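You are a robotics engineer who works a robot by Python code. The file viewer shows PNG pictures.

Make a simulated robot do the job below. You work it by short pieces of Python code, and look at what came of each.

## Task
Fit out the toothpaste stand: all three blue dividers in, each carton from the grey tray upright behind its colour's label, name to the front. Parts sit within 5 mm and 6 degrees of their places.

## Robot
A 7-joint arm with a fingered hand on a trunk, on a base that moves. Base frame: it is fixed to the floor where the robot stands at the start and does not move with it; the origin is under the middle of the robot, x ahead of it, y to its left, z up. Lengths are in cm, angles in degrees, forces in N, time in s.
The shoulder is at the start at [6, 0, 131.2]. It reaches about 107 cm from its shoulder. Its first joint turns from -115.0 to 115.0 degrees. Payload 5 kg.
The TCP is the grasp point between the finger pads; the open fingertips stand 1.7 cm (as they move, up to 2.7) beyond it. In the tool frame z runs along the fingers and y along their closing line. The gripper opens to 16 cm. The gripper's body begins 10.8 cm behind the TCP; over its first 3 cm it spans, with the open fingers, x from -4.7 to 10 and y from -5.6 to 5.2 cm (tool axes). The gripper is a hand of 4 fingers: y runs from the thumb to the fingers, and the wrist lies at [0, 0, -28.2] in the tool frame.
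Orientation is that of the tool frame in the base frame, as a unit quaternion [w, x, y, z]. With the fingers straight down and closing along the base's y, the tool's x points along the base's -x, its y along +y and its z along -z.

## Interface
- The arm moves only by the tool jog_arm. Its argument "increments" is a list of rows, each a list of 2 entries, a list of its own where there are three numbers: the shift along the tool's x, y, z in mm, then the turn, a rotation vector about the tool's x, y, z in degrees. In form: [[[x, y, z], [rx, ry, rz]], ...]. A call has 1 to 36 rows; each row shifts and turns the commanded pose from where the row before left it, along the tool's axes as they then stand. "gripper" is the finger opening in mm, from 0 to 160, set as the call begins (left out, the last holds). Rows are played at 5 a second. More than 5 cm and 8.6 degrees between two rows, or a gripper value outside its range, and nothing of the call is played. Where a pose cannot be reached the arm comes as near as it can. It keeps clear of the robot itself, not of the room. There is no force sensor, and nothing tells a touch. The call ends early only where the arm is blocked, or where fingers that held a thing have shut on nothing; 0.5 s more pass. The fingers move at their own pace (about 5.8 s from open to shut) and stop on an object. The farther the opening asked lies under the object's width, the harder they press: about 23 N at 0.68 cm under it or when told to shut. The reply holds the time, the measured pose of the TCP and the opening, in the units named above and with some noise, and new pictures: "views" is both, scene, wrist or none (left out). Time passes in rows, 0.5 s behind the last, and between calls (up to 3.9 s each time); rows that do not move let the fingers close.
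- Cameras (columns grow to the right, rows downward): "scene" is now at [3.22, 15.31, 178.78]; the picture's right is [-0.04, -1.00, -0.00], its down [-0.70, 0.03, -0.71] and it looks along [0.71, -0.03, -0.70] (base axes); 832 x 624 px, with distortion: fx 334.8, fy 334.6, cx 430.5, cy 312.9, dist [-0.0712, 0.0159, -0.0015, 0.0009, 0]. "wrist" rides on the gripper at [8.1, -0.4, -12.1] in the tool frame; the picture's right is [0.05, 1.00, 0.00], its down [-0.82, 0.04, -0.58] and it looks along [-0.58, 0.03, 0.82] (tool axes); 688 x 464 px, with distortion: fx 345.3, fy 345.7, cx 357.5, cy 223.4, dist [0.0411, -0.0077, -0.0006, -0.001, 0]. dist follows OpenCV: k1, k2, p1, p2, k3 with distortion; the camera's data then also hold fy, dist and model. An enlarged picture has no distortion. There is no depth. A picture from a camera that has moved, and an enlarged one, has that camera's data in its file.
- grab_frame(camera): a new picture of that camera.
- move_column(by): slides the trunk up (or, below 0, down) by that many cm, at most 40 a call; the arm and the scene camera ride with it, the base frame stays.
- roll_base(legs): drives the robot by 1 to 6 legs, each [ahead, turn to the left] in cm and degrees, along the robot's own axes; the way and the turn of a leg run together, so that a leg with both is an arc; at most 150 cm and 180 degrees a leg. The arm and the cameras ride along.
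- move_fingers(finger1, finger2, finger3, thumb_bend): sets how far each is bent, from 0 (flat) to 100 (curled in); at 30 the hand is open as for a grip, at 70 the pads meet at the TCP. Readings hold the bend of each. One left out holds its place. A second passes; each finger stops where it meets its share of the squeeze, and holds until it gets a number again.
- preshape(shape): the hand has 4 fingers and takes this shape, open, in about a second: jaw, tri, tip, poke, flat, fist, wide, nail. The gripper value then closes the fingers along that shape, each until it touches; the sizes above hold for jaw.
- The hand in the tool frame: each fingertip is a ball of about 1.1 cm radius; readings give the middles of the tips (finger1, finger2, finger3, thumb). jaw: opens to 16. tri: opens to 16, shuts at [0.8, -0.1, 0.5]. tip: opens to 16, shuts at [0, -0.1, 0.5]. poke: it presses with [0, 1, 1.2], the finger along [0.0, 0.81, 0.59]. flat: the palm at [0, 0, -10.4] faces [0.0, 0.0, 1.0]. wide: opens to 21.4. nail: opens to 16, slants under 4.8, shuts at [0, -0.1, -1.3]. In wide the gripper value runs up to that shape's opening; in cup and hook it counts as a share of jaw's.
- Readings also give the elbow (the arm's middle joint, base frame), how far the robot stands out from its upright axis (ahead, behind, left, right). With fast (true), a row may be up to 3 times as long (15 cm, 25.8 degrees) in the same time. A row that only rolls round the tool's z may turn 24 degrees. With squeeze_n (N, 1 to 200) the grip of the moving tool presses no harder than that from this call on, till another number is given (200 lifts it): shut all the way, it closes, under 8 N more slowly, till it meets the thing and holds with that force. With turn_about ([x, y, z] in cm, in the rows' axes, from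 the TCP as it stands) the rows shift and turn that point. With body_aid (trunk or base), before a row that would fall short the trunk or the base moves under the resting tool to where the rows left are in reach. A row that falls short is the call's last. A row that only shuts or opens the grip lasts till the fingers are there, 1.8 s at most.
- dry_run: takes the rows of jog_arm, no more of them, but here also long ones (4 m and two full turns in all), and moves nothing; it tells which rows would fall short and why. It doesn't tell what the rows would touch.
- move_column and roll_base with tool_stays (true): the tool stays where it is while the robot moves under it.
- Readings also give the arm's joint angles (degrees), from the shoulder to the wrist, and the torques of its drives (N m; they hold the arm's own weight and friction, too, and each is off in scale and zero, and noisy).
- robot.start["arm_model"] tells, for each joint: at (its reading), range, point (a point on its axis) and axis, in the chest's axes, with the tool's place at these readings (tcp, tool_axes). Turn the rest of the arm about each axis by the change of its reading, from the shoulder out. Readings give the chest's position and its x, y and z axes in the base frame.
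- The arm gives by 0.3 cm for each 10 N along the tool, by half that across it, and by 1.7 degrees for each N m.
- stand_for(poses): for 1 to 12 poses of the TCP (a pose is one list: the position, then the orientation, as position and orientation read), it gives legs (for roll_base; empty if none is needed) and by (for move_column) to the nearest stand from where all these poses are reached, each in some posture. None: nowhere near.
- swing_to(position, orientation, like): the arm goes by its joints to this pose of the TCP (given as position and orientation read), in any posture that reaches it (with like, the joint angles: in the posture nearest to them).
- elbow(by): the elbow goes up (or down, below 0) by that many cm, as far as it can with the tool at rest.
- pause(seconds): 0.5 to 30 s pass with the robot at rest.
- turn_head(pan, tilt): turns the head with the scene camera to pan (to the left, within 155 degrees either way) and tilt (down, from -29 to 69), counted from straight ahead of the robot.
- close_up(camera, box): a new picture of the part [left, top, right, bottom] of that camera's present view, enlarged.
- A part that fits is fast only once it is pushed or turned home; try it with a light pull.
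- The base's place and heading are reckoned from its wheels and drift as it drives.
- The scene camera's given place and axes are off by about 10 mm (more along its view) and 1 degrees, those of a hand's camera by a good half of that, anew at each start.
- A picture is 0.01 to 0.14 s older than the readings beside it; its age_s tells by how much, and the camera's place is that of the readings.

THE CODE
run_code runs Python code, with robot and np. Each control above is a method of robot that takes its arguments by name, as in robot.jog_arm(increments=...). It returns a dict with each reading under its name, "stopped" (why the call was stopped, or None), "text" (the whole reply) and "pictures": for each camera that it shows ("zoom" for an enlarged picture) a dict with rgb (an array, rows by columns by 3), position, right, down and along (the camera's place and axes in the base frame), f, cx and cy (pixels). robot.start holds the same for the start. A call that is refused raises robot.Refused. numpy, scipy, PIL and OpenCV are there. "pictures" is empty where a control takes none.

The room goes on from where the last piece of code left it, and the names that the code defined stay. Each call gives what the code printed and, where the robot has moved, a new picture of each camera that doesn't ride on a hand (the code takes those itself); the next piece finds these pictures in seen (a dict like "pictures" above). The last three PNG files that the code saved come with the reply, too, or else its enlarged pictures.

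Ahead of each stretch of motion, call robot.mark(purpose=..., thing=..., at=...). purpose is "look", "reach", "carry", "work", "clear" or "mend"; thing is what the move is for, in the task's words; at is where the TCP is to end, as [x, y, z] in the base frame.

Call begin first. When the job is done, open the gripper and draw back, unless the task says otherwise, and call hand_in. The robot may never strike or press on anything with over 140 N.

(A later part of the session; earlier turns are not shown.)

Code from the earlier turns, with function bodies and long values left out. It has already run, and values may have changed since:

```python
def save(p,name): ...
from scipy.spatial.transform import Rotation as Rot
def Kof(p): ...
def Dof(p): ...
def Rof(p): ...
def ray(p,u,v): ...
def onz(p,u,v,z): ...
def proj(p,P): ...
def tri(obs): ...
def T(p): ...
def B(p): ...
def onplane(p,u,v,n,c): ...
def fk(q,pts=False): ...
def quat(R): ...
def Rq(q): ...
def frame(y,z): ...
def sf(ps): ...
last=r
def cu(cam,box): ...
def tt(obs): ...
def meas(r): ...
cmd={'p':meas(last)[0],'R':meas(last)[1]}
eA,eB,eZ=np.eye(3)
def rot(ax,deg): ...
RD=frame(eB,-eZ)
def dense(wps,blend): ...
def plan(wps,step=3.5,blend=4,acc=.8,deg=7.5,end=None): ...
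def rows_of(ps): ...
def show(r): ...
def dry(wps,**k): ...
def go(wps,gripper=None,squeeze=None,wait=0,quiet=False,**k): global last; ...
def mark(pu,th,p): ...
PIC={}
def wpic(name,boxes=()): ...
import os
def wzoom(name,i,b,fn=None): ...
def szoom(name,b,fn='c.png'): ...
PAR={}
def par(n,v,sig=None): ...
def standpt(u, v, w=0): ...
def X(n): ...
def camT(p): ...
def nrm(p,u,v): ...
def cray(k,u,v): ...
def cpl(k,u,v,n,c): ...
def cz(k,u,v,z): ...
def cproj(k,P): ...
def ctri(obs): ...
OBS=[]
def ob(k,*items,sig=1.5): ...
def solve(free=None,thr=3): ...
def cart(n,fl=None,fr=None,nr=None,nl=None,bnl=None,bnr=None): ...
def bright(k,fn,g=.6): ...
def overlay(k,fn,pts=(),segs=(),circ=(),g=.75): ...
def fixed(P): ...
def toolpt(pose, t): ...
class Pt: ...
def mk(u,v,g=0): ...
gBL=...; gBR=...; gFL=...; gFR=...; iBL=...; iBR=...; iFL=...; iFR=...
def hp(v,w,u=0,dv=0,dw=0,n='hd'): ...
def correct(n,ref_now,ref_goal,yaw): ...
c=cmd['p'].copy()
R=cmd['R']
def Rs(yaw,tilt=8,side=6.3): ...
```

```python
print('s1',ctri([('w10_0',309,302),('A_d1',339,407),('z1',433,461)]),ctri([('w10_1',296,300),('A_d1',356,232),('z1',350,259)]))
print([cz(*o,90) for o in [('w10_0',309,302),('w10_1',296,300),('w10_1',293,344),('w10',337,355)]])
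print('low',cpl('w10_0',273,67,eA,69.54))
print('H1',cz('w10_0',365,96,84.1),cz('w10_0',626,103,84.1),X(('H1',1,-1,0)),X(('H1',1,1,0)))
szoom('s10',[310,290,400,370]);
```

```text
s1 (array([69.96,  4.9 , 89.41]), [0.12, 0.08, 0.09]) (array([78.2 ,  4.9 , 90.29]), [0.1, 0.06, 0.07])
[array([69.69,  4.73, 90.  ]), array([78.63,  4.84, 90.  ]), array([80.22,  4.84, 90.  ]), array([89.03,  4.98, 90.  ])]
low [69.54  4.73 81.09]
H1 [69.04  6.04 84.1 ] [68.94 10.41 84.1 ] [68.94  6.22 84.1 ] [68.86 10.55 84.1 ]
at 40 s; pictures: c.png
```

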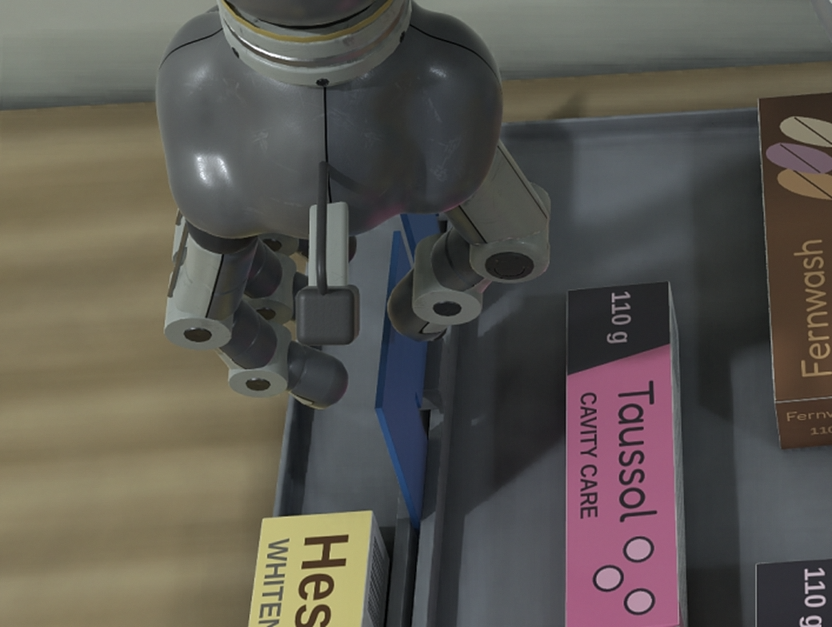

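```python
go([([72.48,4.68,91.6],Rs(.6)),([72.48,4.68,89.4],Rs(.6))],step=1.2,acc=.4,blend=1)
go([],gripper=0,wait=2)
wpic('w11',[[250,20,470,170],[230,190,490,370]]);
```

```text
t 41.0 stop None p [72.5   4.89 89.34] dp [ 0.02  0.21 -0.06] dR [0.19 0.19 0.33] gap 1.5
  bend [67.0, 67.0, 67.0, 66.0] tips [[2.96, 1.66, 0.59], [-0.03, 1.62, 0.67], [-2.99, 1.71, 0.62], [-0.07, -1.93, 0.45]]
  q [-22.8, 60.9, 19.6, 71.1, -35.2, 48.3, -60.9] tau [0.31, -34.48, 2.65, -11.67, -0.1, -0.35, -0.21] elbow [ 43.19 -19.99 138.79] chest z 123.2
t 42.7 stop None p [72.51  4.88 89.34] dp [ 0.03  0.2  -0.06] dR [0.19 0.19 0.33] gap 0.0
  bend [70.0, 70.0, 71.0, 71.0] tips [[2.94, 0.87, 0.57], [-0.04, 0.9, 0.67], [-3.0, 0.88, 0.6], [-0.07, -1.06, 0.27]]
  q [-22.7, 60.9, 19.6, 71.1, -35.1, 48.3, -60.9] tau [-0.47, -32.37, 2.28, -11.81, -0.23, -0.38, -0.3] elbow [ 43.19 -19.99 138.79] chest z 123.2
at 43 s; pictures: scene, a.png, b.png, c.png
```

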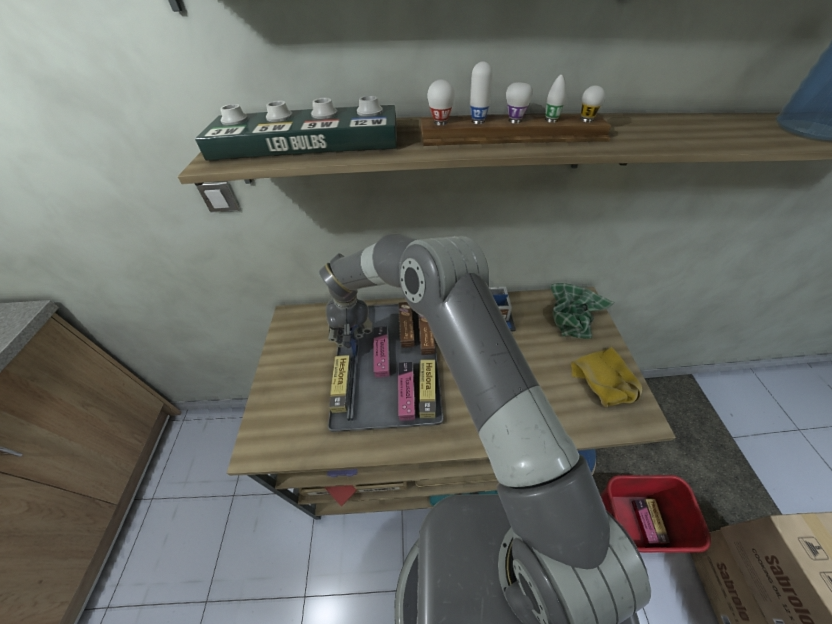

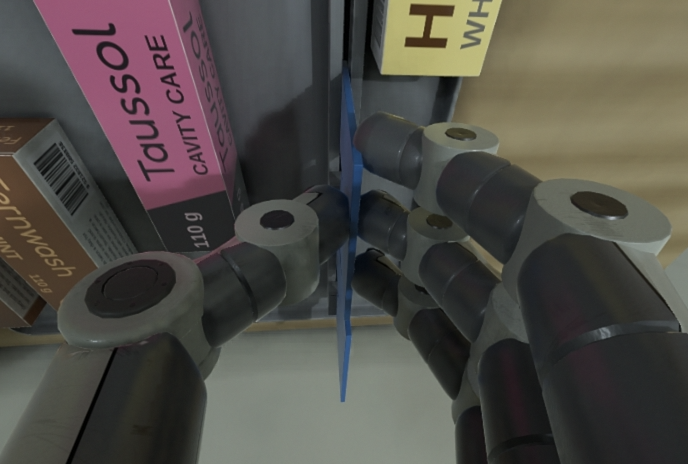

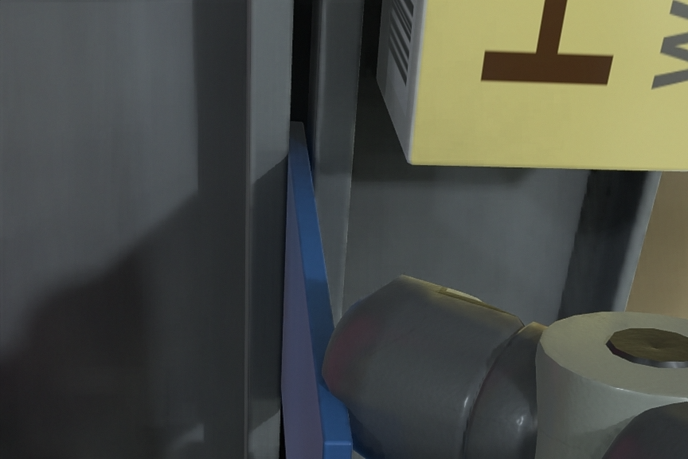

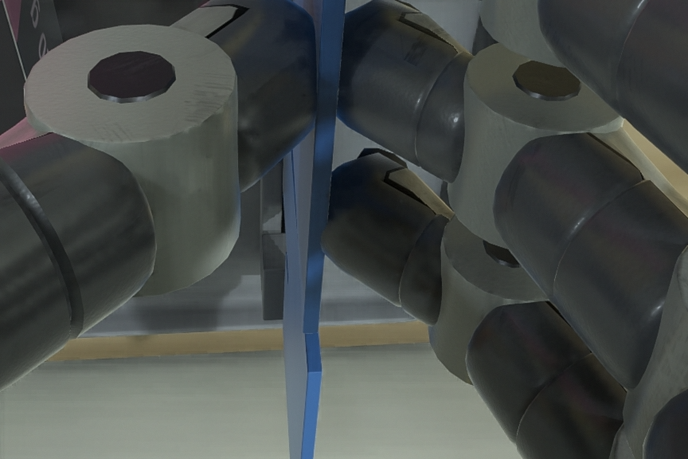

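```python
mark('carry','first short blue divider',[84.7,-41.3,90.4])
go([([72.4,4.68,95],Rs(.6)),([80,-22,99.8],Rs(0)),([84.6,-41.35,99.0],Rs(-.4))],step=3.2,blend=[2.5,8],acc=.6)
wpic('w12',[[250,20,470,170],[230,190,490,370]]);szoom('s12',[452,262,522,326],'d.png');os.remove('a.png')
```

```text
t 47.1 stop None p [ 84.8  -41.19  99.04] dp [0.2  0.16 0.04] dR [-0.1   0.12 -0.01] gap 0.0
  bend [71.0, 70.0, 71.0, 71.0] tips [[2.94, 0.87, 0.57], [-0.04, 0.9, 0.67], [-3.0, 0.88, 0.6], [-0.07, -1.06, 0.27]]
  q [16.8, 59.2, 23.1, 59.3, -33.1, 67.4, -110.9] tau [-1.37, -33.57, 2.89, -12.25, 0.08, 0.17, -0.22] elbow [ 43.76 -43.6  139.77] chest z 123.2
at 47 s; pictures: scene, b.png, c.png, d.png
```

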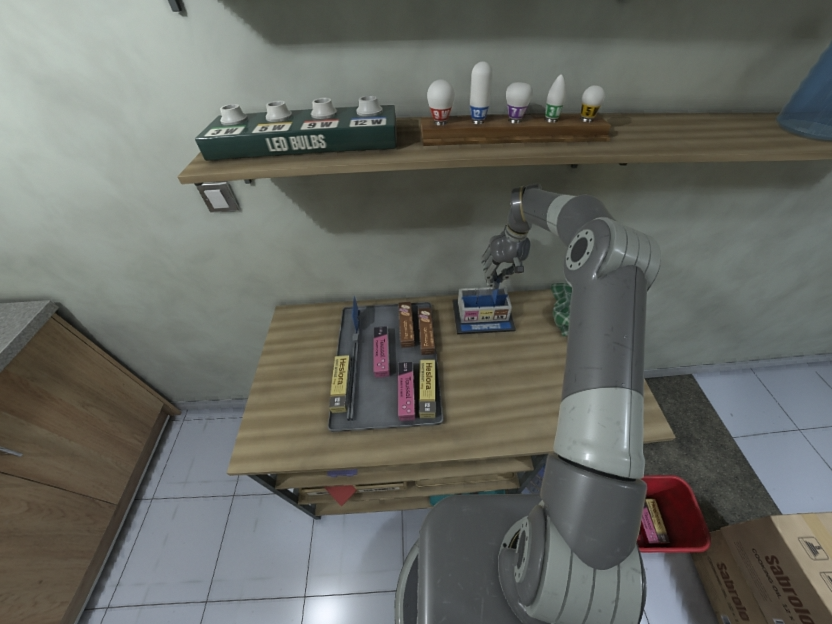

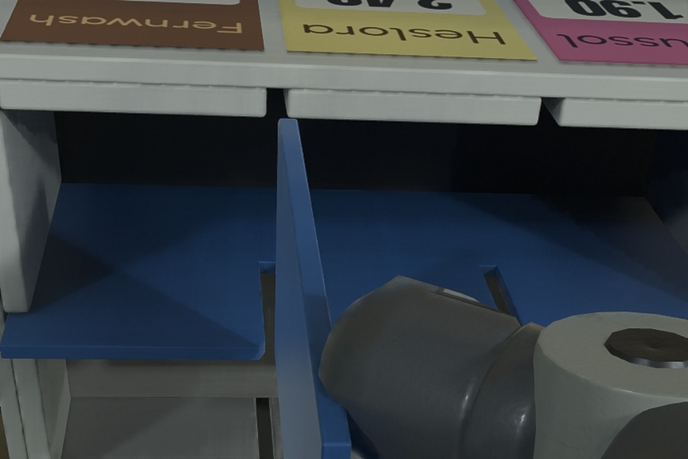

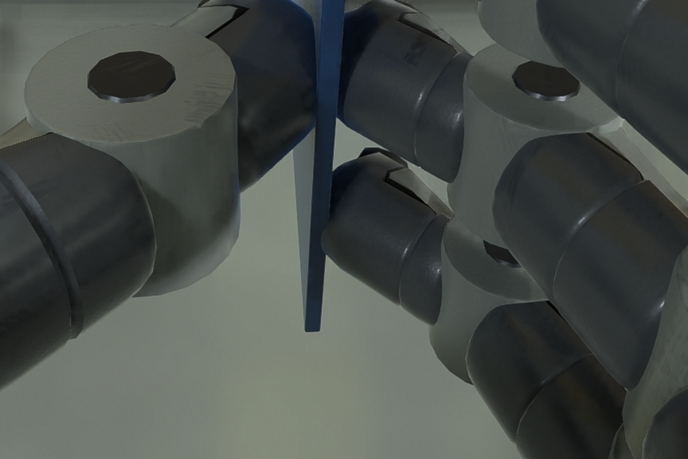

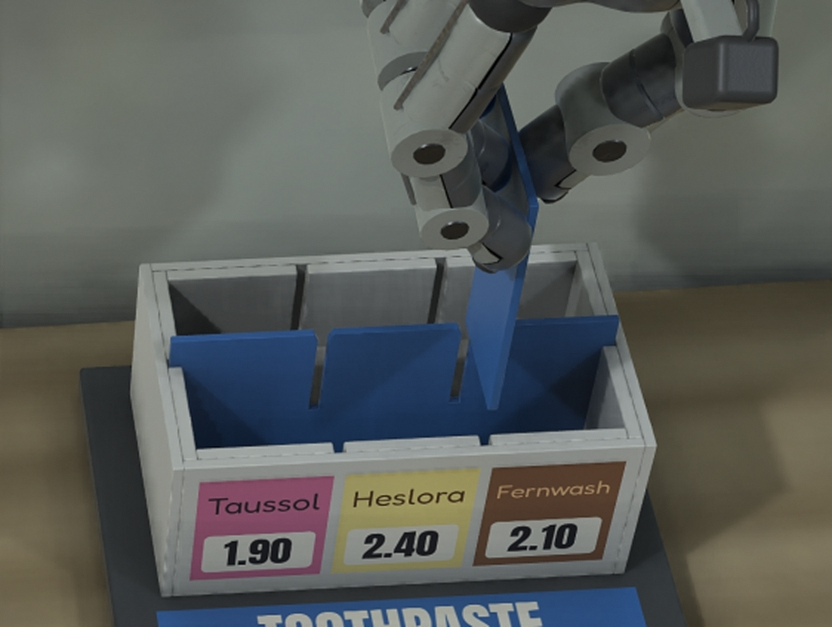

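```python
def mk2(u,g,du): return Pt(f'gb{u},{g}',lambda:standpt(u*(PAR['sin'][1]/2+PAR['gd'][0]),g*PAR['sin'][2]))
par('gd',[.47],[.1]);bFR,bFL=mk2(-1,-1,0),mk2(-1,1,0)
ob('w12_0',(gFR,277,117),(gFL,549,125),(bFR,277,89),(bFL,552,98),(iFR,0,109))
ob('w9',(('st',-1,1,0),171,25.5),(('st',1,1,0),522.5,38.5),(iFL,210,49),(iBL,489,57),(('st',-1,-1,0),251.5,367.5),sig=1)
ob('w10_0',*cart('H1',(626,103),(365,96)),(('ds',0,-1),309,302));ob('w10_1',(('ds',0,1),296,300),(('ds',1,-1),293,344))
par('hs',[86.4,-41.3,99.7,0,0,0]);par('hsH',[9.45],[.2])
def sp(n,u,w,v=0,du=0,dw=0): return Pt(f'{n}{u},{w}',lambda:PAR[n][:3]+Rot.from_rotvec(np.radians(PAR[n][3:])).apply([u*(PAR['ds'][4]/2)+du,v,-w*PAR['hsH'][0]+dw]))
ob('w12_0',(sp('hs',-1,1,dw=.2),288,119),(sp('hs',-1,0),337,446));ob('w12_1',(sp('hs',1,0),313,331))
ob('s12',(sp('hs',-1,1,du=.1),493,409),(sp('hs',-1,0),533,205),sig=2.5)
import time;t0_=time.time();solve();print(time.time()-t0_)
print([sp('hs',v,w)() for v in(-1,1) for w in (0,1)]);print(bFR(),gBR())
print('long slot',cz('s12',464,327,89.55),cz('w12_0',262,352,89.55),cz('s12',172,338,89.55),cz('s12',617,318,89.55))
```

```text
cam_s [-0.25 -0.92  0.24 -0.84 -0.65  0.28] +- [0.2  0.2  0.13 0.11 0.11 0.06]
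cam_w [ 0.26 -0.31  1.15 -0.03 -0.68 -0.07] +- [0.04 0.04 0.08 0.07 0.09 0.07]
old [-0.06 -0.14  0.22] +- [0.11 0.14 0.1 ]
stand [ 86.4  -38.84  -0.31  88.37  16.31   9.88   6.67] +- [0.04 0.04 0.1  0.08 0.04 0.04 0.04]
cdim [17.14  4.33  3.46 84.29] +- [0.03 0.02 0.04 0.09]
T1 [71.12 -3.67  2.63] +- [0.07 0.05 0.18]
T2 [ 56.67 -11.39   0.21] +- [0.05 0.04 0.13]
H1 [60.23  8.18  0.99] +- [0.05 0.05 0.11]
H2 [ 57.   -17.62  -3.54] +- [0.05 0.05 0.15]
F1 [ 81.71 -11.77   2.32] +- [0.08 0.05 0.2 ]
F2 [ 78.37 -18.38   0.68] +- [0.07 0.05 0.2 ]
dl [57.45  4.94  0.72 88.66 15.59] +- [0.06 0.05 0.11 0.09 0.05]
ds [73.93 84.39  4.94 90.18  8.88] +- [0.08 0.1  0.05 0.1  0.05]
tFR [ 37.26 -85.25  80.23] +- [0.11 0.22 0.3 ]
sin [14.73  8.17  2.52] +- [0.03 0.03 0.01]
hd [ 86.39 -39.08  98.54   0.41   2.     0.15] +- [0.05 0.05 0.1  0.18 0.22 0.15]
hdH [8.03] +- [0.09]
gd [0.47] +- [0.02]
hs [ 86.12 -41.3   99.81   0.26   0.29   0.02] +- [0.07 0.04 0.1  0.2  0.26 0.23]
hsH [9.49] +- [0.11]
rms 0.8687785028156846
 off w9 ('st', -1, 1, 0) (171, 25.5) [-0.38 -8.35]
 off w9 ('st', 1, 1, 0) (522.5, 38.5) [ 0.48 -6.77]
 off w9 in1,1,0 (489, 57) [-0.97  3.34]
3.65413236618042
[array([ 81.68, -41.3 ,  99.83]), array([ 81.63, -41.26,  90.34]), array([ 90.56, -41.3 ,  99.78]), array([ 90.51, -41.26,  90.29])]
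[ 81.84 -41.33  88.37] [ 90.48 -41.38  88.37]
long slot [ 86.34 -41.24  89.55] [ 86.37 -41.61  89.55] [ 86.55 -31.13  89.55] [ 86.38 -46.58  89.55]
at 47 s; pictures: none, as the robot has not moved
```

```python
OBS[:]=[o for o in OBS if not(o[0]=='w9' and o[4] in[(171,25.5),(522.5,38.5)])]
import io,contextlib
def qsolve(keys):
    b=io.StringIO()
    with contextlib.redirect_stdout(b): solve()
    print('\n'.join(l for l in b.getvalue().split('\n') if l.split(' ')[0] in keys+['rms',''] and l))
qsolve(['cam_w','stand','sin','hs','hsH','ds'])
g=correct('hs',sp('hs',0,1)(),standpt(0,-PAR['sin'][2],.4),PAR['stand'][2]);print(g[0])
go([(g[0]+[0,0,.9],g[1]),g],step=.6,acc=.3,blend=.4)
wpic('w13',[[300,30,400,96]]);szoom('s13',[452,262,522,326]);
```

```text
cam_w [ 0.28 -0.32  1.28 -0.07 -0.69 -0.08] +- [0.04 0.04 0.08 0.07 0.09 0.07]
stand [ 86.43 -38.8   -0.28  88.35  16.43   9.89   6.66] +- [0.04 0.04 0.09 0.08 0.04 0.04 0.04]
ds [74.   84.46  4.97 90.1   8.88] +- [0.08 0.1  0.05 0.1  0.05]
sin [14.63  8.13  2.51] +- [0.04 0.03 0.01]
hs [ 86.18 -41.26  99.72   0.25   0.32   0.04] +- [0.07 0.04 0.1  0.2  0.26 0.23]
hsH [9.45] +- [0.11]
rms 0.6232394568938052
[ 84.84 -41.4   97.47]
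t 48.3 stop None p [ 85.12 -41.35  97.47] dp [ 0.27  0.05 -0.  ] dR [ 0.01 -0.14  0.63] gap 0.0
  bend [71.0, 70.0, 71.0, 71.0] tips [[2.94, 0.87, 0.57], [-0.04, 0.9, 0.67], [-3.0, 0.88, 0.6], [-0.07, -1.06, 0.27]]
  q [16.7, 60.5, 23.0, 59.2, -32.9, 65.4, -110.2] tau [0.24, -33.9, 3.18, -13.06, 0.26, -0.33, -0.28] elbow [ 44.23 -43.65 139.05] chest z 123.2
at 48 s; pictures: scene, a.png, b.png, c.png
```

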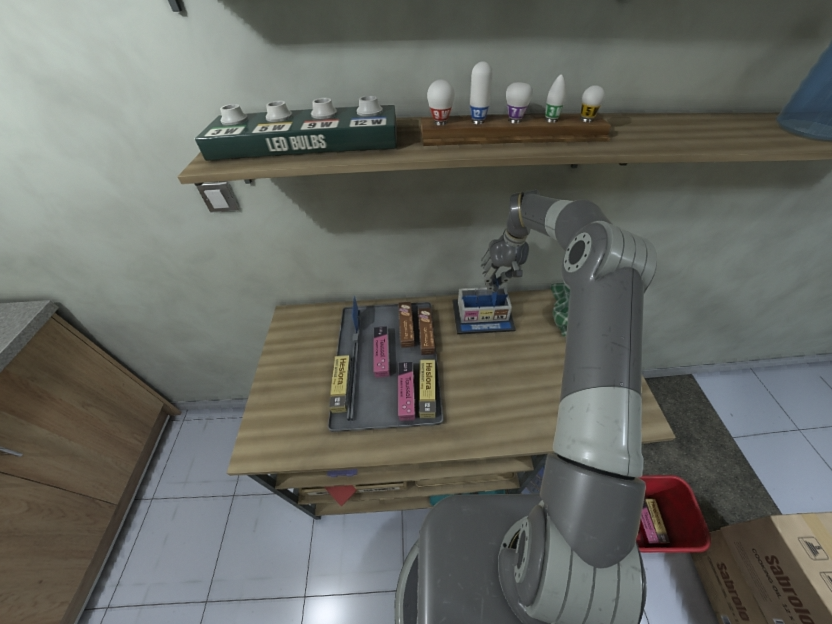

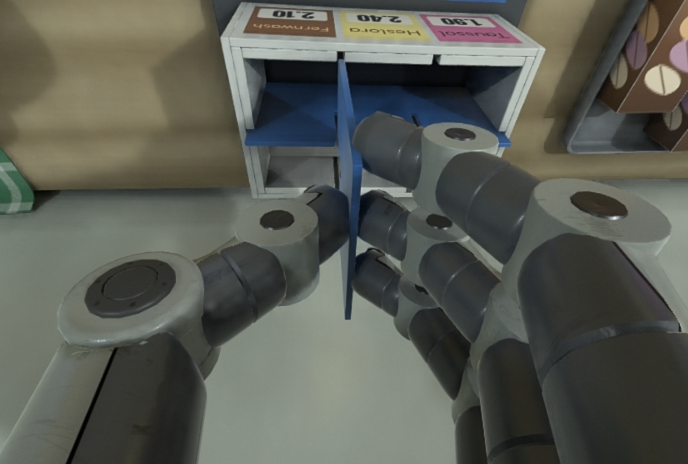

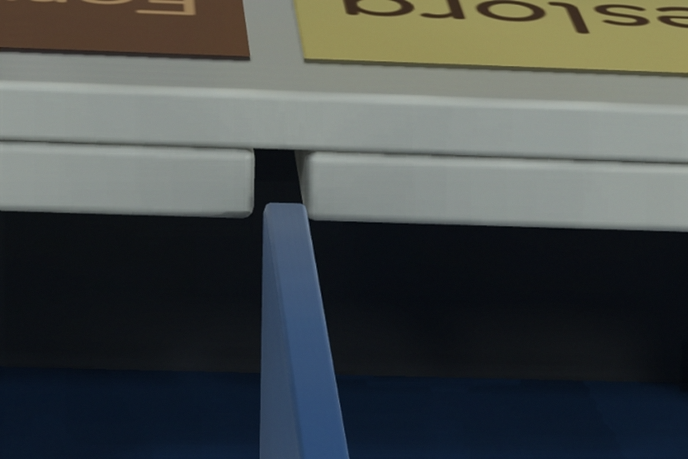

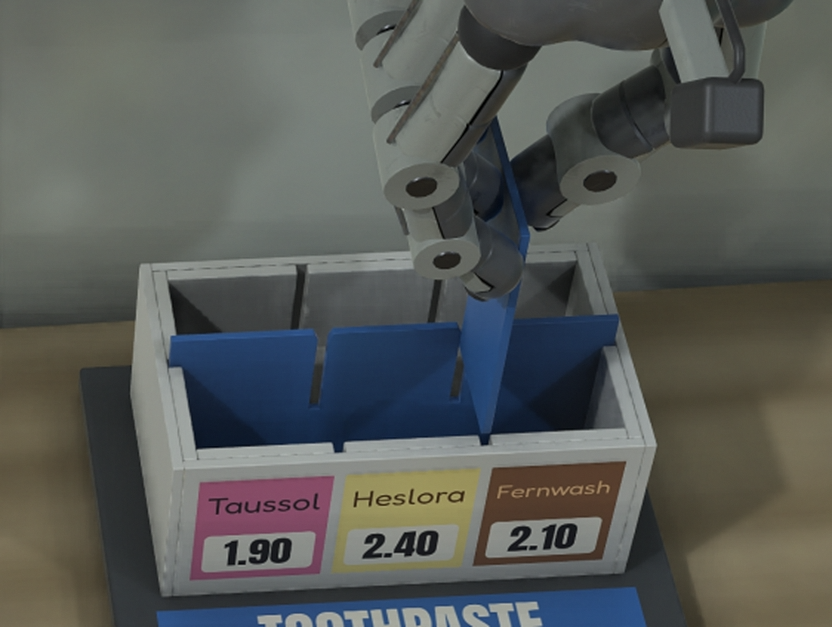

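```python
wzoom('w13',1,[200,0,560,240],'a.png');wzoom('w13',2,[300,120,400,200],'b.png');wzoom('w13',3,[300,270,400,336],'c.png')
p12,R12=PIC['w12']['tcp'];p13,R13=PIC['w13']['tcp']
mv=lambda P:p13+R13@R12.T@(P-p12)
pts=[mv(sp('hs',u,w)()) for u,w in[(-1,0),(-1,1),(1,.68),(1,0)]];print(pts,gFR(),gBR())
overlay('w13_1','a.png',pts=[x() for x in (iFL,iFR,iBL,iBR,gFL,gFR,gBR,gBL)],segs=[(pts[i],pts[(i+1)%4]) for i in range(4)]+[(X(('st',-1,1,0)),X(('st',-1,-1,0))),(X(('st',1,-1,0)),X(('st',-1,-1,0)))])
```

```text
[array([ 82.04, -41.44,  98.14]), array([ 82.09, -41.42,  88.69]), array([ 90.95, -41.37,  91.76]), array([ 90.92, -41.38,  98.18])] [ 82.35 -41.29  88.35] [ 90.48 -41.33  88.35]
at 48 s; pictures: b.png, c.png, a.png
```

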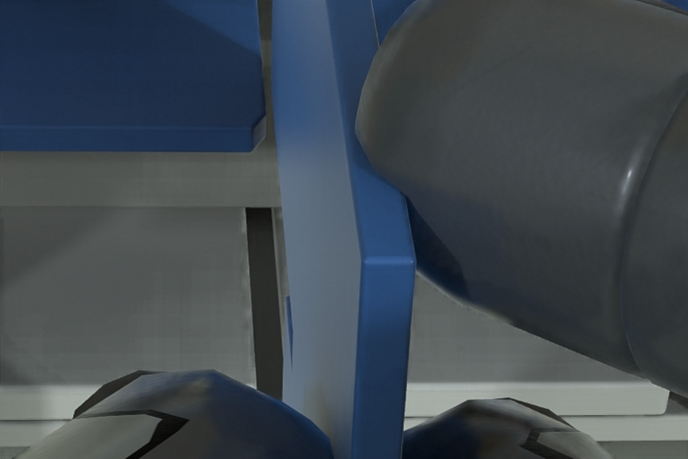

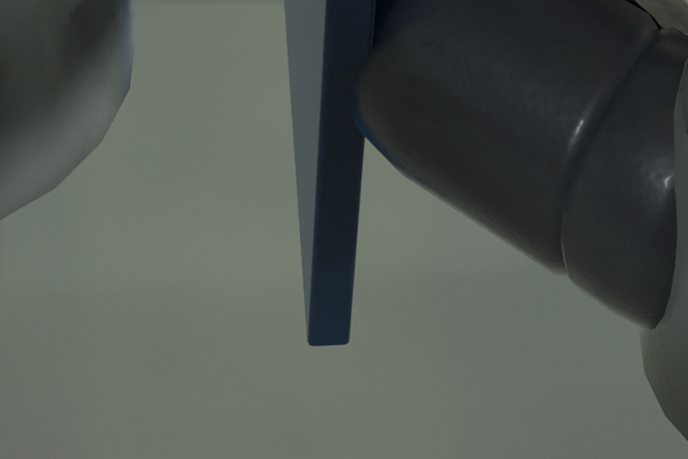

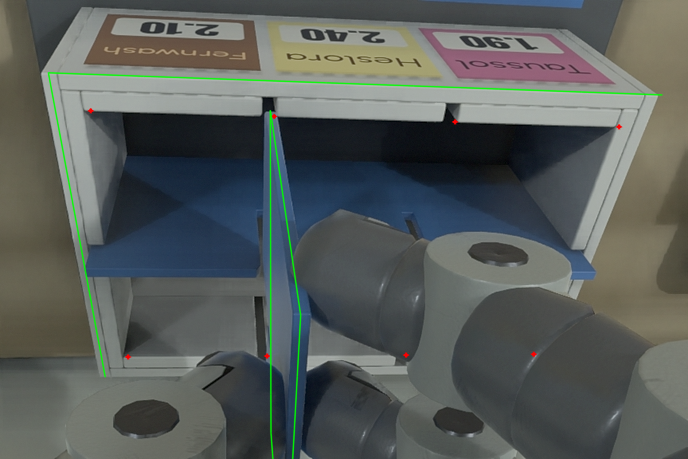

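```python
c=cmd['p'].copy();R=rot(eZ,-.55)@cmd['R']
go([(c+[-.08,-.02,-.5],R),(c+[-.08,-.02,-4.1],R)],step=.6,acc=.2,end=.12,blend=.3)
wpic('w14',[[280,40,420,200]]);szoom('s14',[452,262,522,326]);
```

```text
t 50.5 stop None p [ 84.95 -41.36  93.46] dp [0.19 0.06 0.09] dR [-0.01  0.13  0.61] gap 0.0
  bend [71.0, 71.0, 71.0, 71.0] tips [[2.94, 0.87, 0.57], [-0.04, 0.9, 0.67], [-3.0, 0.88, 0.6], [-0.07, -1.06, 0.27]]
  q [16.6, 63.5, 22.5, 59.6, -32.4, 61.3, -108.3] tau [-0.03, -35.64, 2.77, -12.08, 0.07, -0.24, -0.12] elbow [ 44.51 -43.84 137.4 ] chest z 123.2
at 51 s; pictures: scene, a.png, b.png, c.png
```

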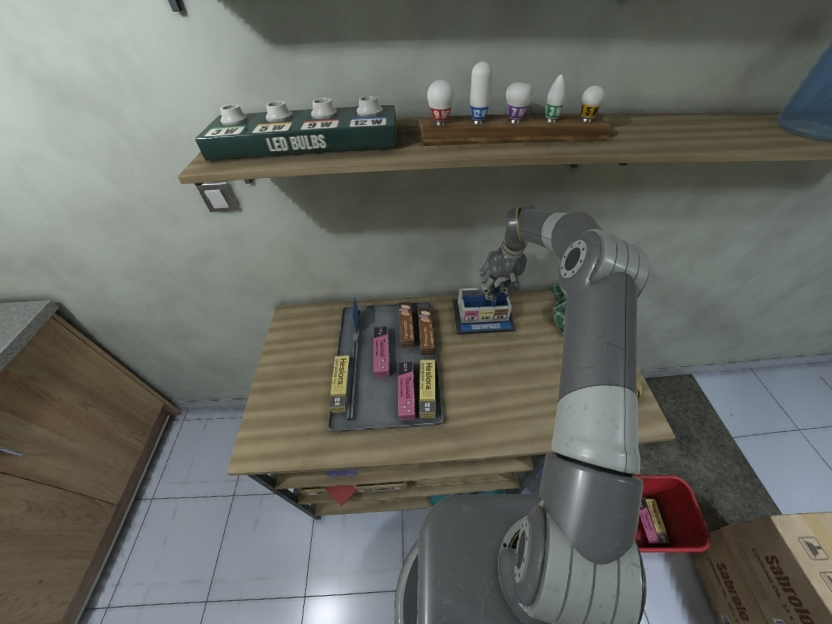

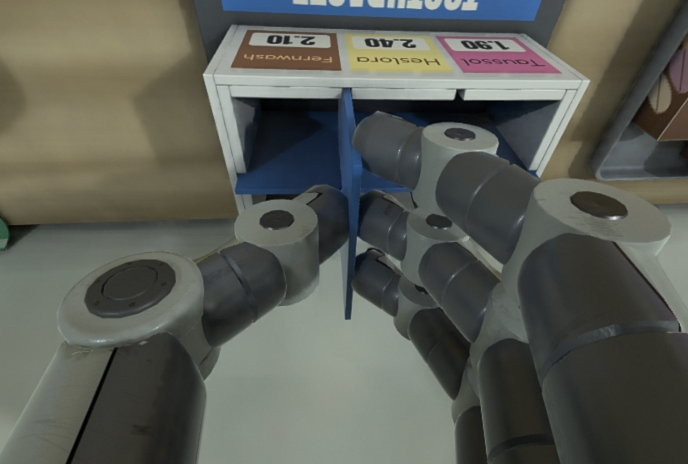

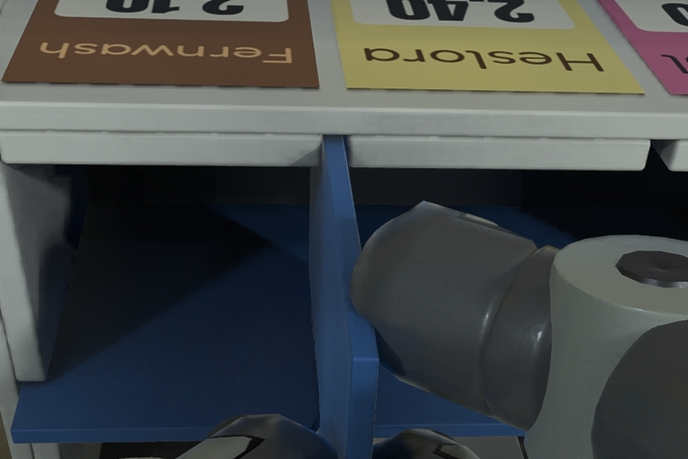

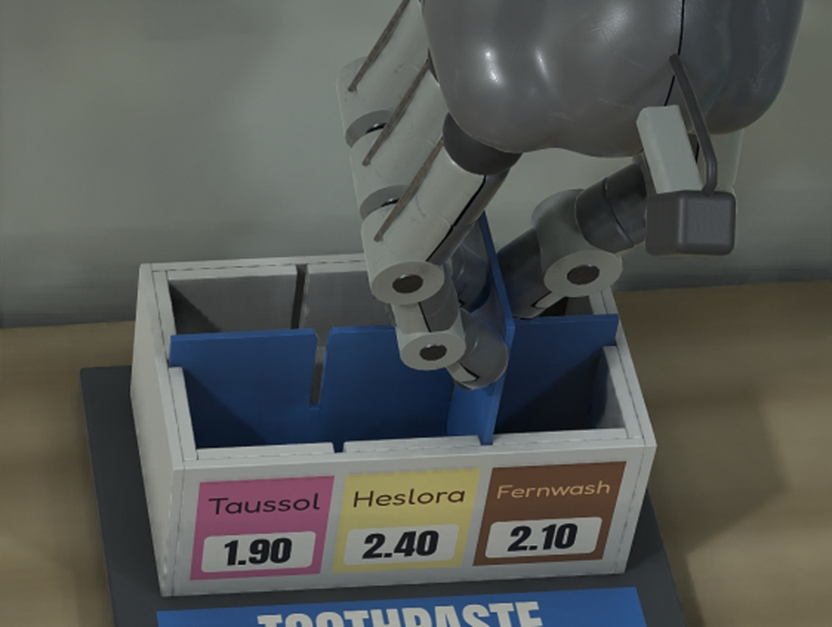

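```python
c=cmd['p'].copy();R=cmd['R']
go([(c+[0.02,0,-3.1],R)],step=.6,acc=.2,end=.12)
wpic('w15',[[280,60,420,220]]);szoom('s15',[452,262,522,326]);
```

```text
t 52.5 stop None p [ 85.06 -41.31  90.5 ] dp [0.27 0.11 0.23] dR [0.09 0.   0.5 ] gap 0.0
  bend [71.0, 71.0, 71.0, 71.0] tips [[2.94, 0.87, 0.57], [-0.04, 0.9, 0.67], [-3.0, 0.88, 0.6], [-0.07, -1.06, 0.27]]
  q [16.2, 66.3, 22.2, 58.8, -32.3, 59.0, -107.6] tau [0.63, -31.76, 2.37, -11.45, 0.14, -0.18, -0.32] elbow [ 45.52 -43.99 135.37] chest z 123.21
at 53 s; pictures: scene, a.png, b.png, c.png
```

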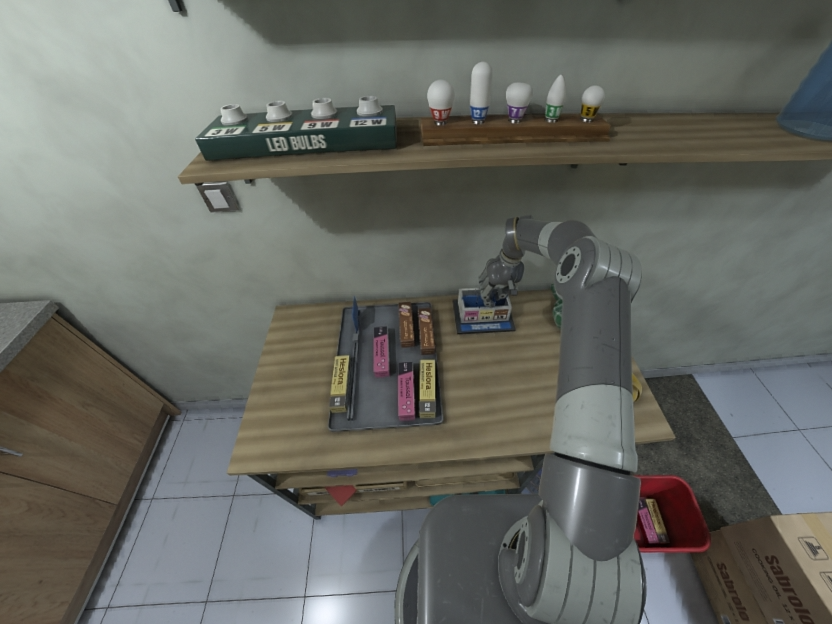

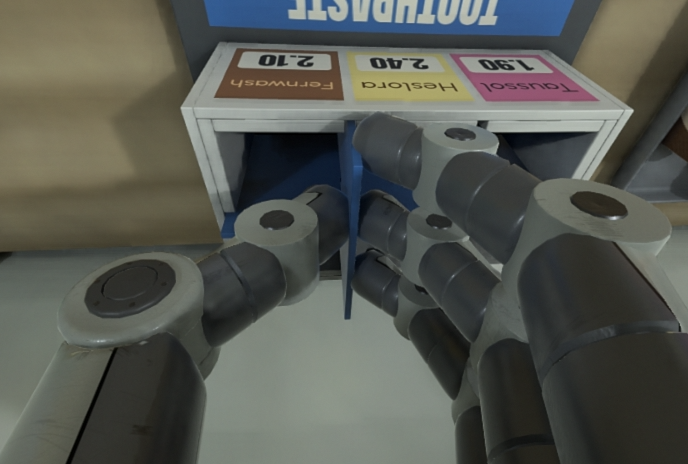

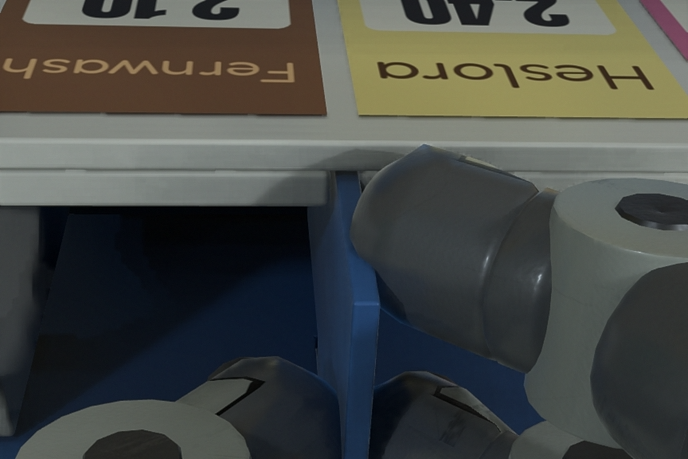

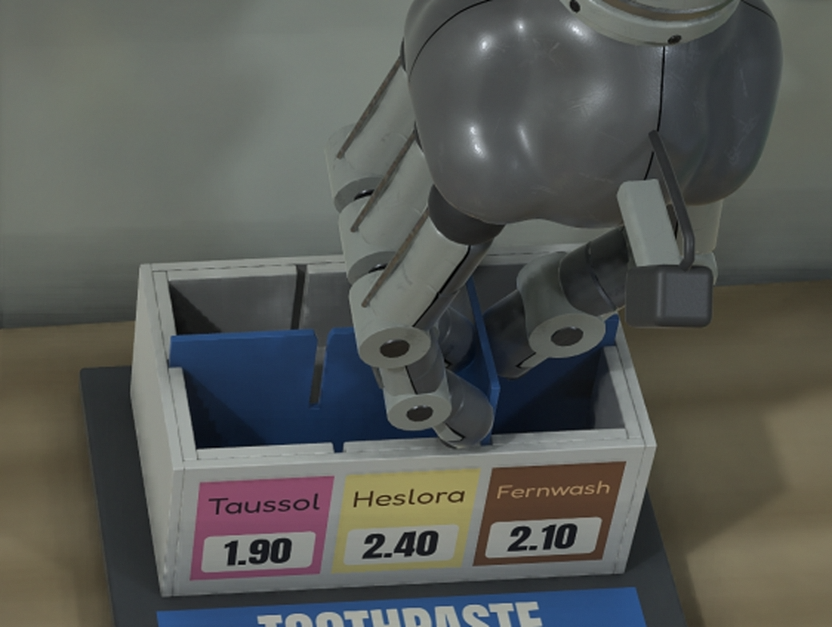

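```python
c=cmd['p'].copy();R=cmd['R'];place1=(c.copy(),R.copy(),meas(last))
mark('clear','first short blue divider',c+[0,0,4])
go([(c+[0,0,.15],R)],gripper=14,wait=3,quiet=True)
szoom('s16',[452,262,522,326],'d.png')
mark('reach','second short blue divider',[82.9,4.9,89.6])
go([(c+[0,0,5.2],R),([82.9,-2,95],Rs(.6)),([82.9,4.8,92.9],Rs(.6))],step=3.5,blend=[2.5,4],acc=.7)
wpic('w17',[[250,20,470,170],[230,150,490,330]]);os.remove('a.png')
```

```text
t 57.8 stop None p [82.93  5.03 92.94] dp [0.03 0.23 0.04] dR [-0.08 -0.08  0.04] gap 1.41
  bend [67.0, 67.0, 67.0, 67.0] tips [[2.95, 1.75, 0.54], [-0.01, 1.62, 0.63], [-2.97, 1.66, 0.62], [-0.01, -1.86, 0.45]]
  q [-25.1, 76.0, 18.7, 33.2, -38.1, 73.3, -80.1] tau [0.9, -37.23, 1.37, -13.55, -0.03, -0.24, -0.37] elbow [ 45.56 -17.5  128.94] chest z 123.2
at 58 s; pictures: scene, d.png, b.png, c.png
```

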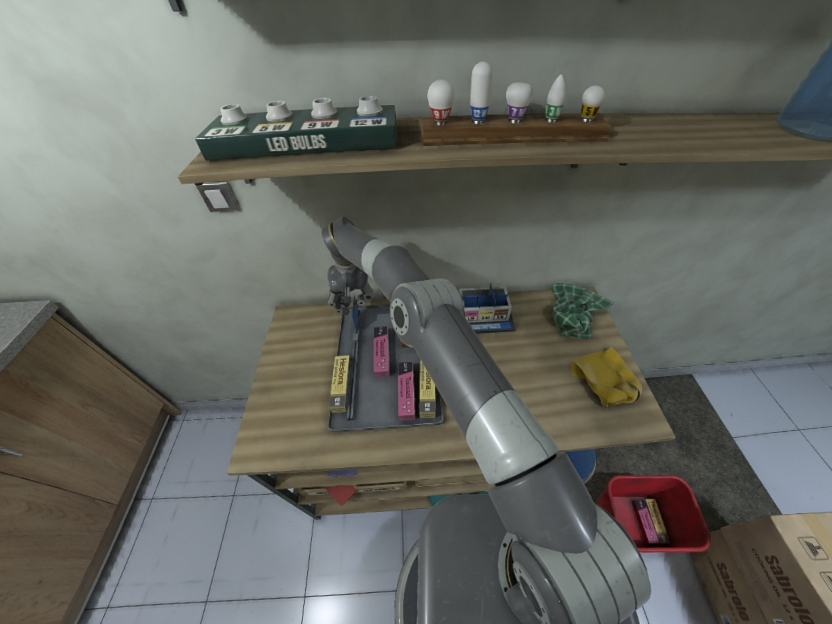

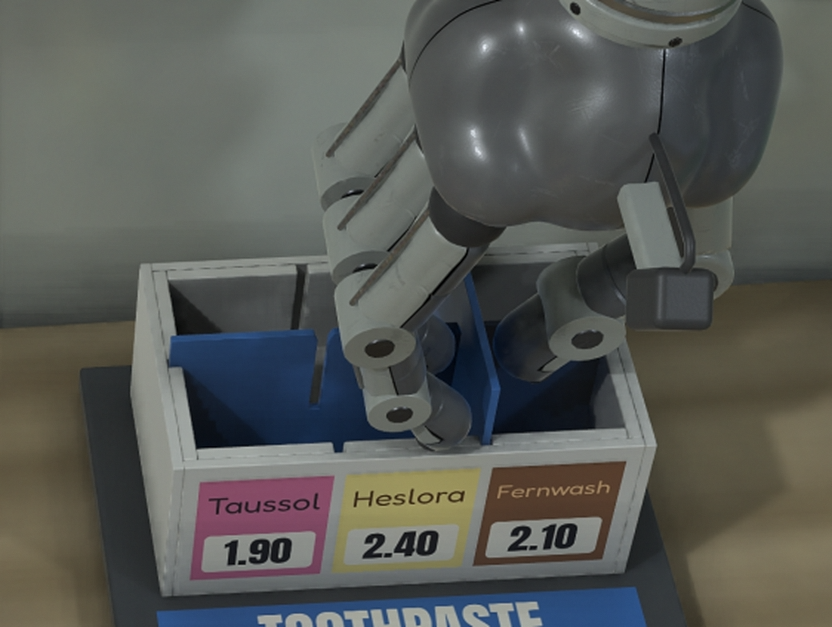

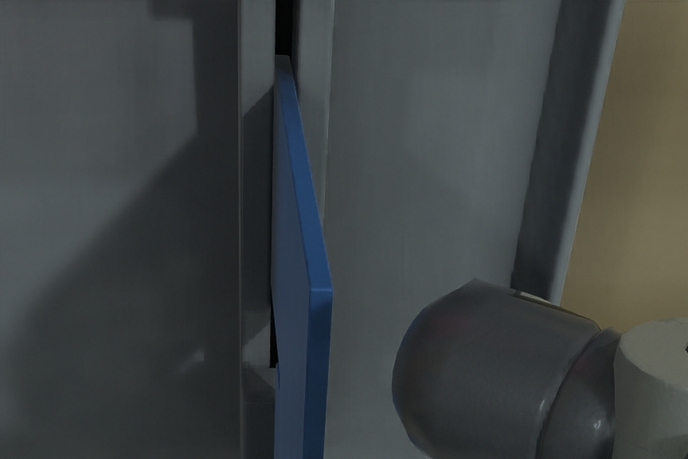

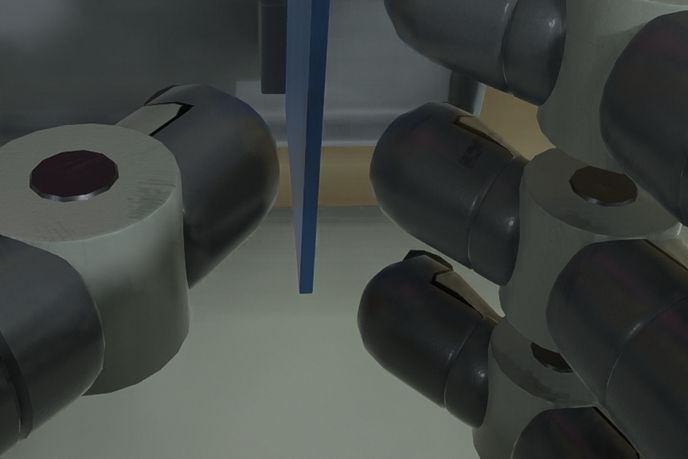

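```python
szoom('s17',[452,274,522,328],'a.png')
print([cz(*o,90.1) for o in [('w17_0',321,289),('w17_1',307,293)]],cpl('w17_0',283,56,eA,80.05))
print([cz(*o,90.1) for o in [('w10_0',309,302),('w10_1',296,300)]])
print('seated front top',cpl('s16',494,394,eA,81.97))
print('long top',cpl('s12',172,338,eA,86.46),cpl('s12',617,318,eA,86.4))
print('from wrist',ctri([('w15_0',367,307),('s15',494,392)]),ctri([('w9_0',434,310),('s9',126,260)]))
```

```text
[array([80.19,  4.86, 90.1 ]), array([89.14,  5.  , 90.1 ])] [80.05  4.87 81.22]
[array([69.56,  4.85, 90.1 ]), array([78.44,  4.96, 90.1 ])]
seated front top [ 81.97 -41.23  90.83]
long top [ 86.46 -31.08  89.65] [ 86.4  -46.54  89.54]
from wrist (array([ 82.35, -41.33,  90.56]), [0.02, 0.02]) (array([ 86.48, -31.04,  89.7 ]), [0.0, 0.0])
at 58 s; pictures: a.png
```

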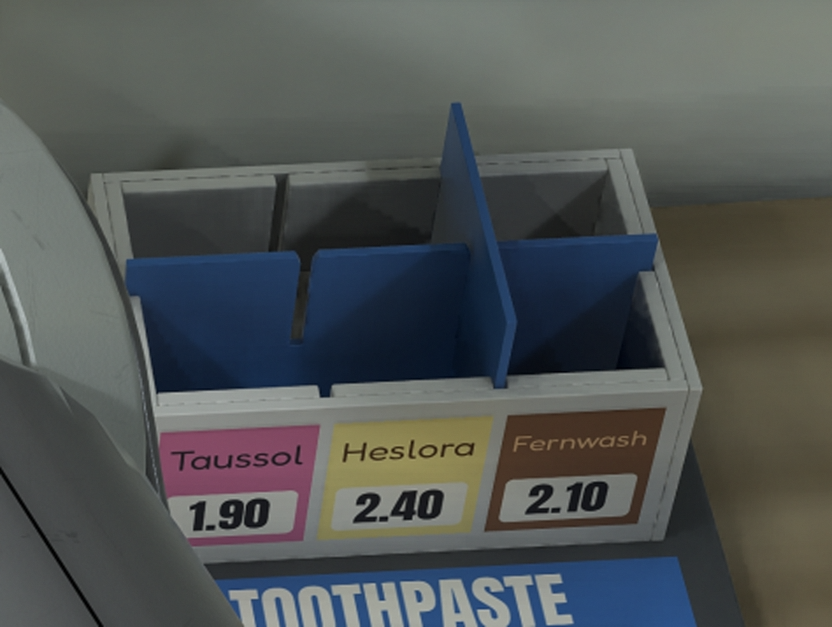

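```python
print(cpl('s17',511,321,eA,81.97),cpl('s17',456,104,eA,90.86))
print('in rack',cpl('A_d1',339,407,eA,69.56),cpl('A_d1',356,232,eA,78.44))
go([([83.05,4.74,91.6],Rs(.75)),([83.05,4.74,89.4],Rs(.75))],step=1.2,acc=.4,blend=1)
go([],gripper=0,wait=2)
wpic('w18',[[250,20,470,170],[230,190,490,370]]);
```

```text
[ 81.97 -41.23  91.11] [ 90.86 -41.3   91.03]
in rack [69.56  4.81 90.11] [78.44  5.   90.02]
t 59.3 stop None p [83.18  4.93 89.6 ] dp [0.13 0.19 0.2 ] dR [-0.   -0.13  0.37] gap 1.41
  bend [67.0, 67.0, 67.0, 67.0] tips [[2.95, 1.75, 0.54], [-0.01, 1.62, 0.63], [-2.97, 1.66, 0.62], [-0.01, -1.86, 0.45]]
  q [-25.4, 79.9, 18.7, 30.4, -37.8, 71.9, -80.7] tau [-0.64, -36.8, 0.48, -12.95, -0.03, -0.14, -0.32] elbow [ 46.05 -17.25 126.25] chest z 123.2
t 60.6 stop None p [83.23  5.   89.47] dp [0.18 0.26 0.07] dR [-0.   -0.13  0.37] gap 0.0
  bend [70.0, 71.0, 71.0, 70.0] tips [[2.99, 1.0, 0.61], [0.0, 0.94, 0.63], [-3.01, 0.92, 0.63], [-0.03, -1.13, 0.39]]
  q [-25.5, 80.0, 18.7, 30.2, -37.8, 72.0, -80.8] tau [0.48, -37.04, 0.86, -14.19, -0.08, -0.15, -0.31] elbow [ 45.79 -16.92 126.32] chest z 123.2
at 61 s; pictures: scene, a.png, b.png, c.png
```

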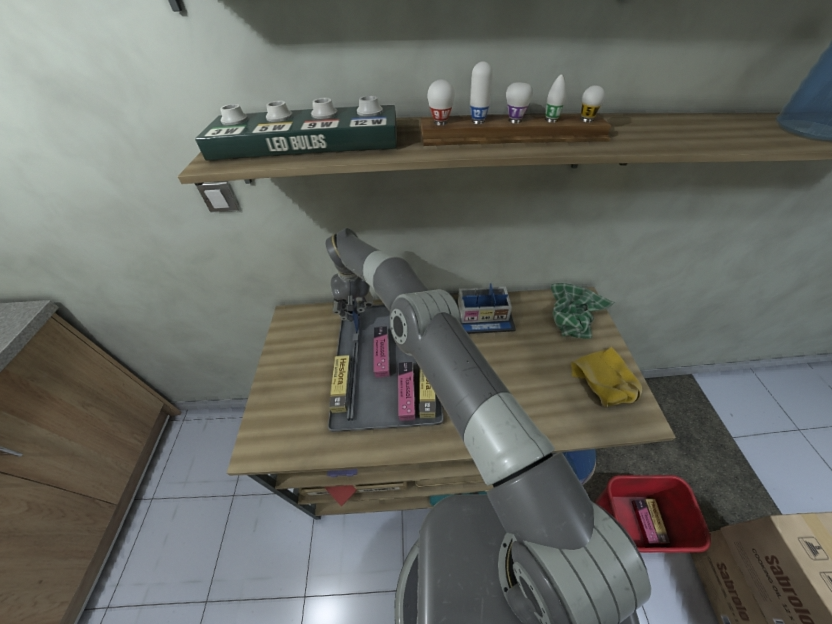

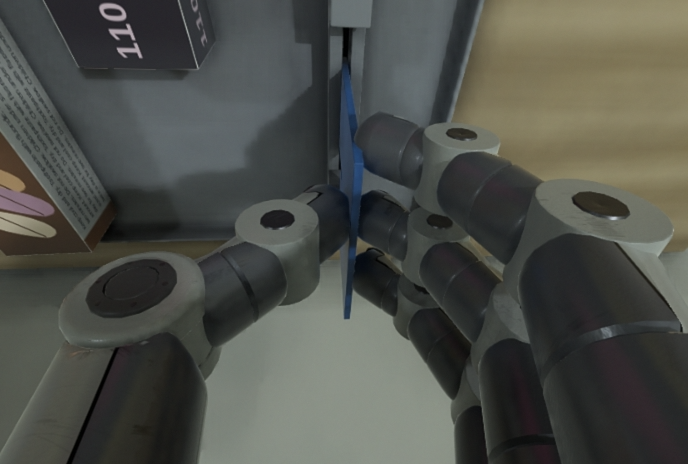

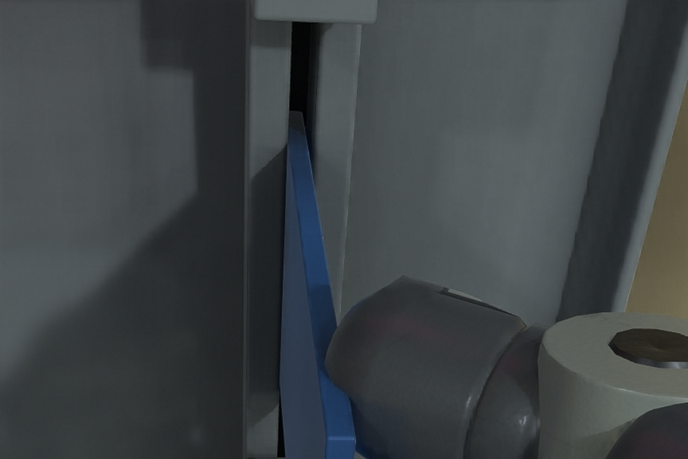

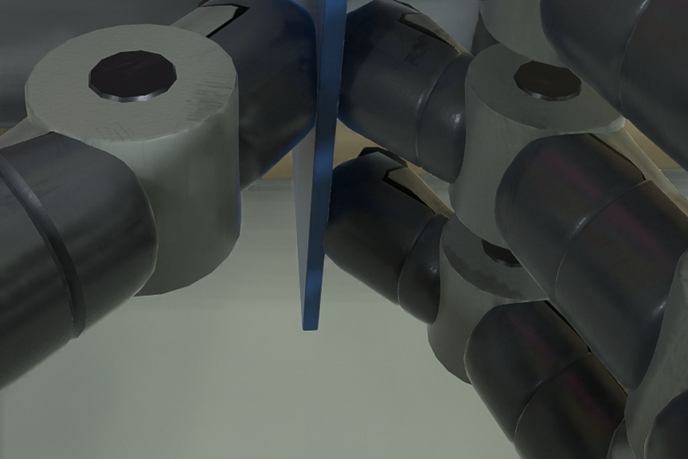

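```python
mark('carry','second short blue divider',[84.9,-36.3,90.5])
Rp=rot(eZ,.4)@place1[1]
go([([82.9,4.7,95],Rs(.75)),([84,-18,100.3],Rs(0)),([84.8,-36.42,100.3],Rp),([84.8,-36.42,97.65],Rp)],step=3.2,blend=[2.5,7,1.5],acc=.6,end=.3)
wpic('w19',[[300,30,400,96],[200,0,560,240]]);szoom('s19',[452,262,522,326],'d.png');os.remove('a.png')
```

```text
t 65.7 stop None p [ 85.01 -36.08  97.62] dp [ 0.21  0.34 -0.03] dR [ 0.05 -0.11  0.2 ] gap 0.0
  bend [70.0, 71.0, 71.0, 70.0] tips [[2.99, 1.0, 0.61], [0.0, 0.94, 0.63], [-3.01, 0.92, 0.63], [-0.03, -1.13, 0.39]]
  q [13.1, 59.0, 23.0, 62.1, -32.8, 63.0, -104.3] tau [-0.05, -33.3, 3.0, -13.29, 0.04, -0.15, -0.27] elbow [ 44.37 -41.32 140.03] chest z 123.26
at 66 s; pictures: scene, b.png, c.png, d.png
```

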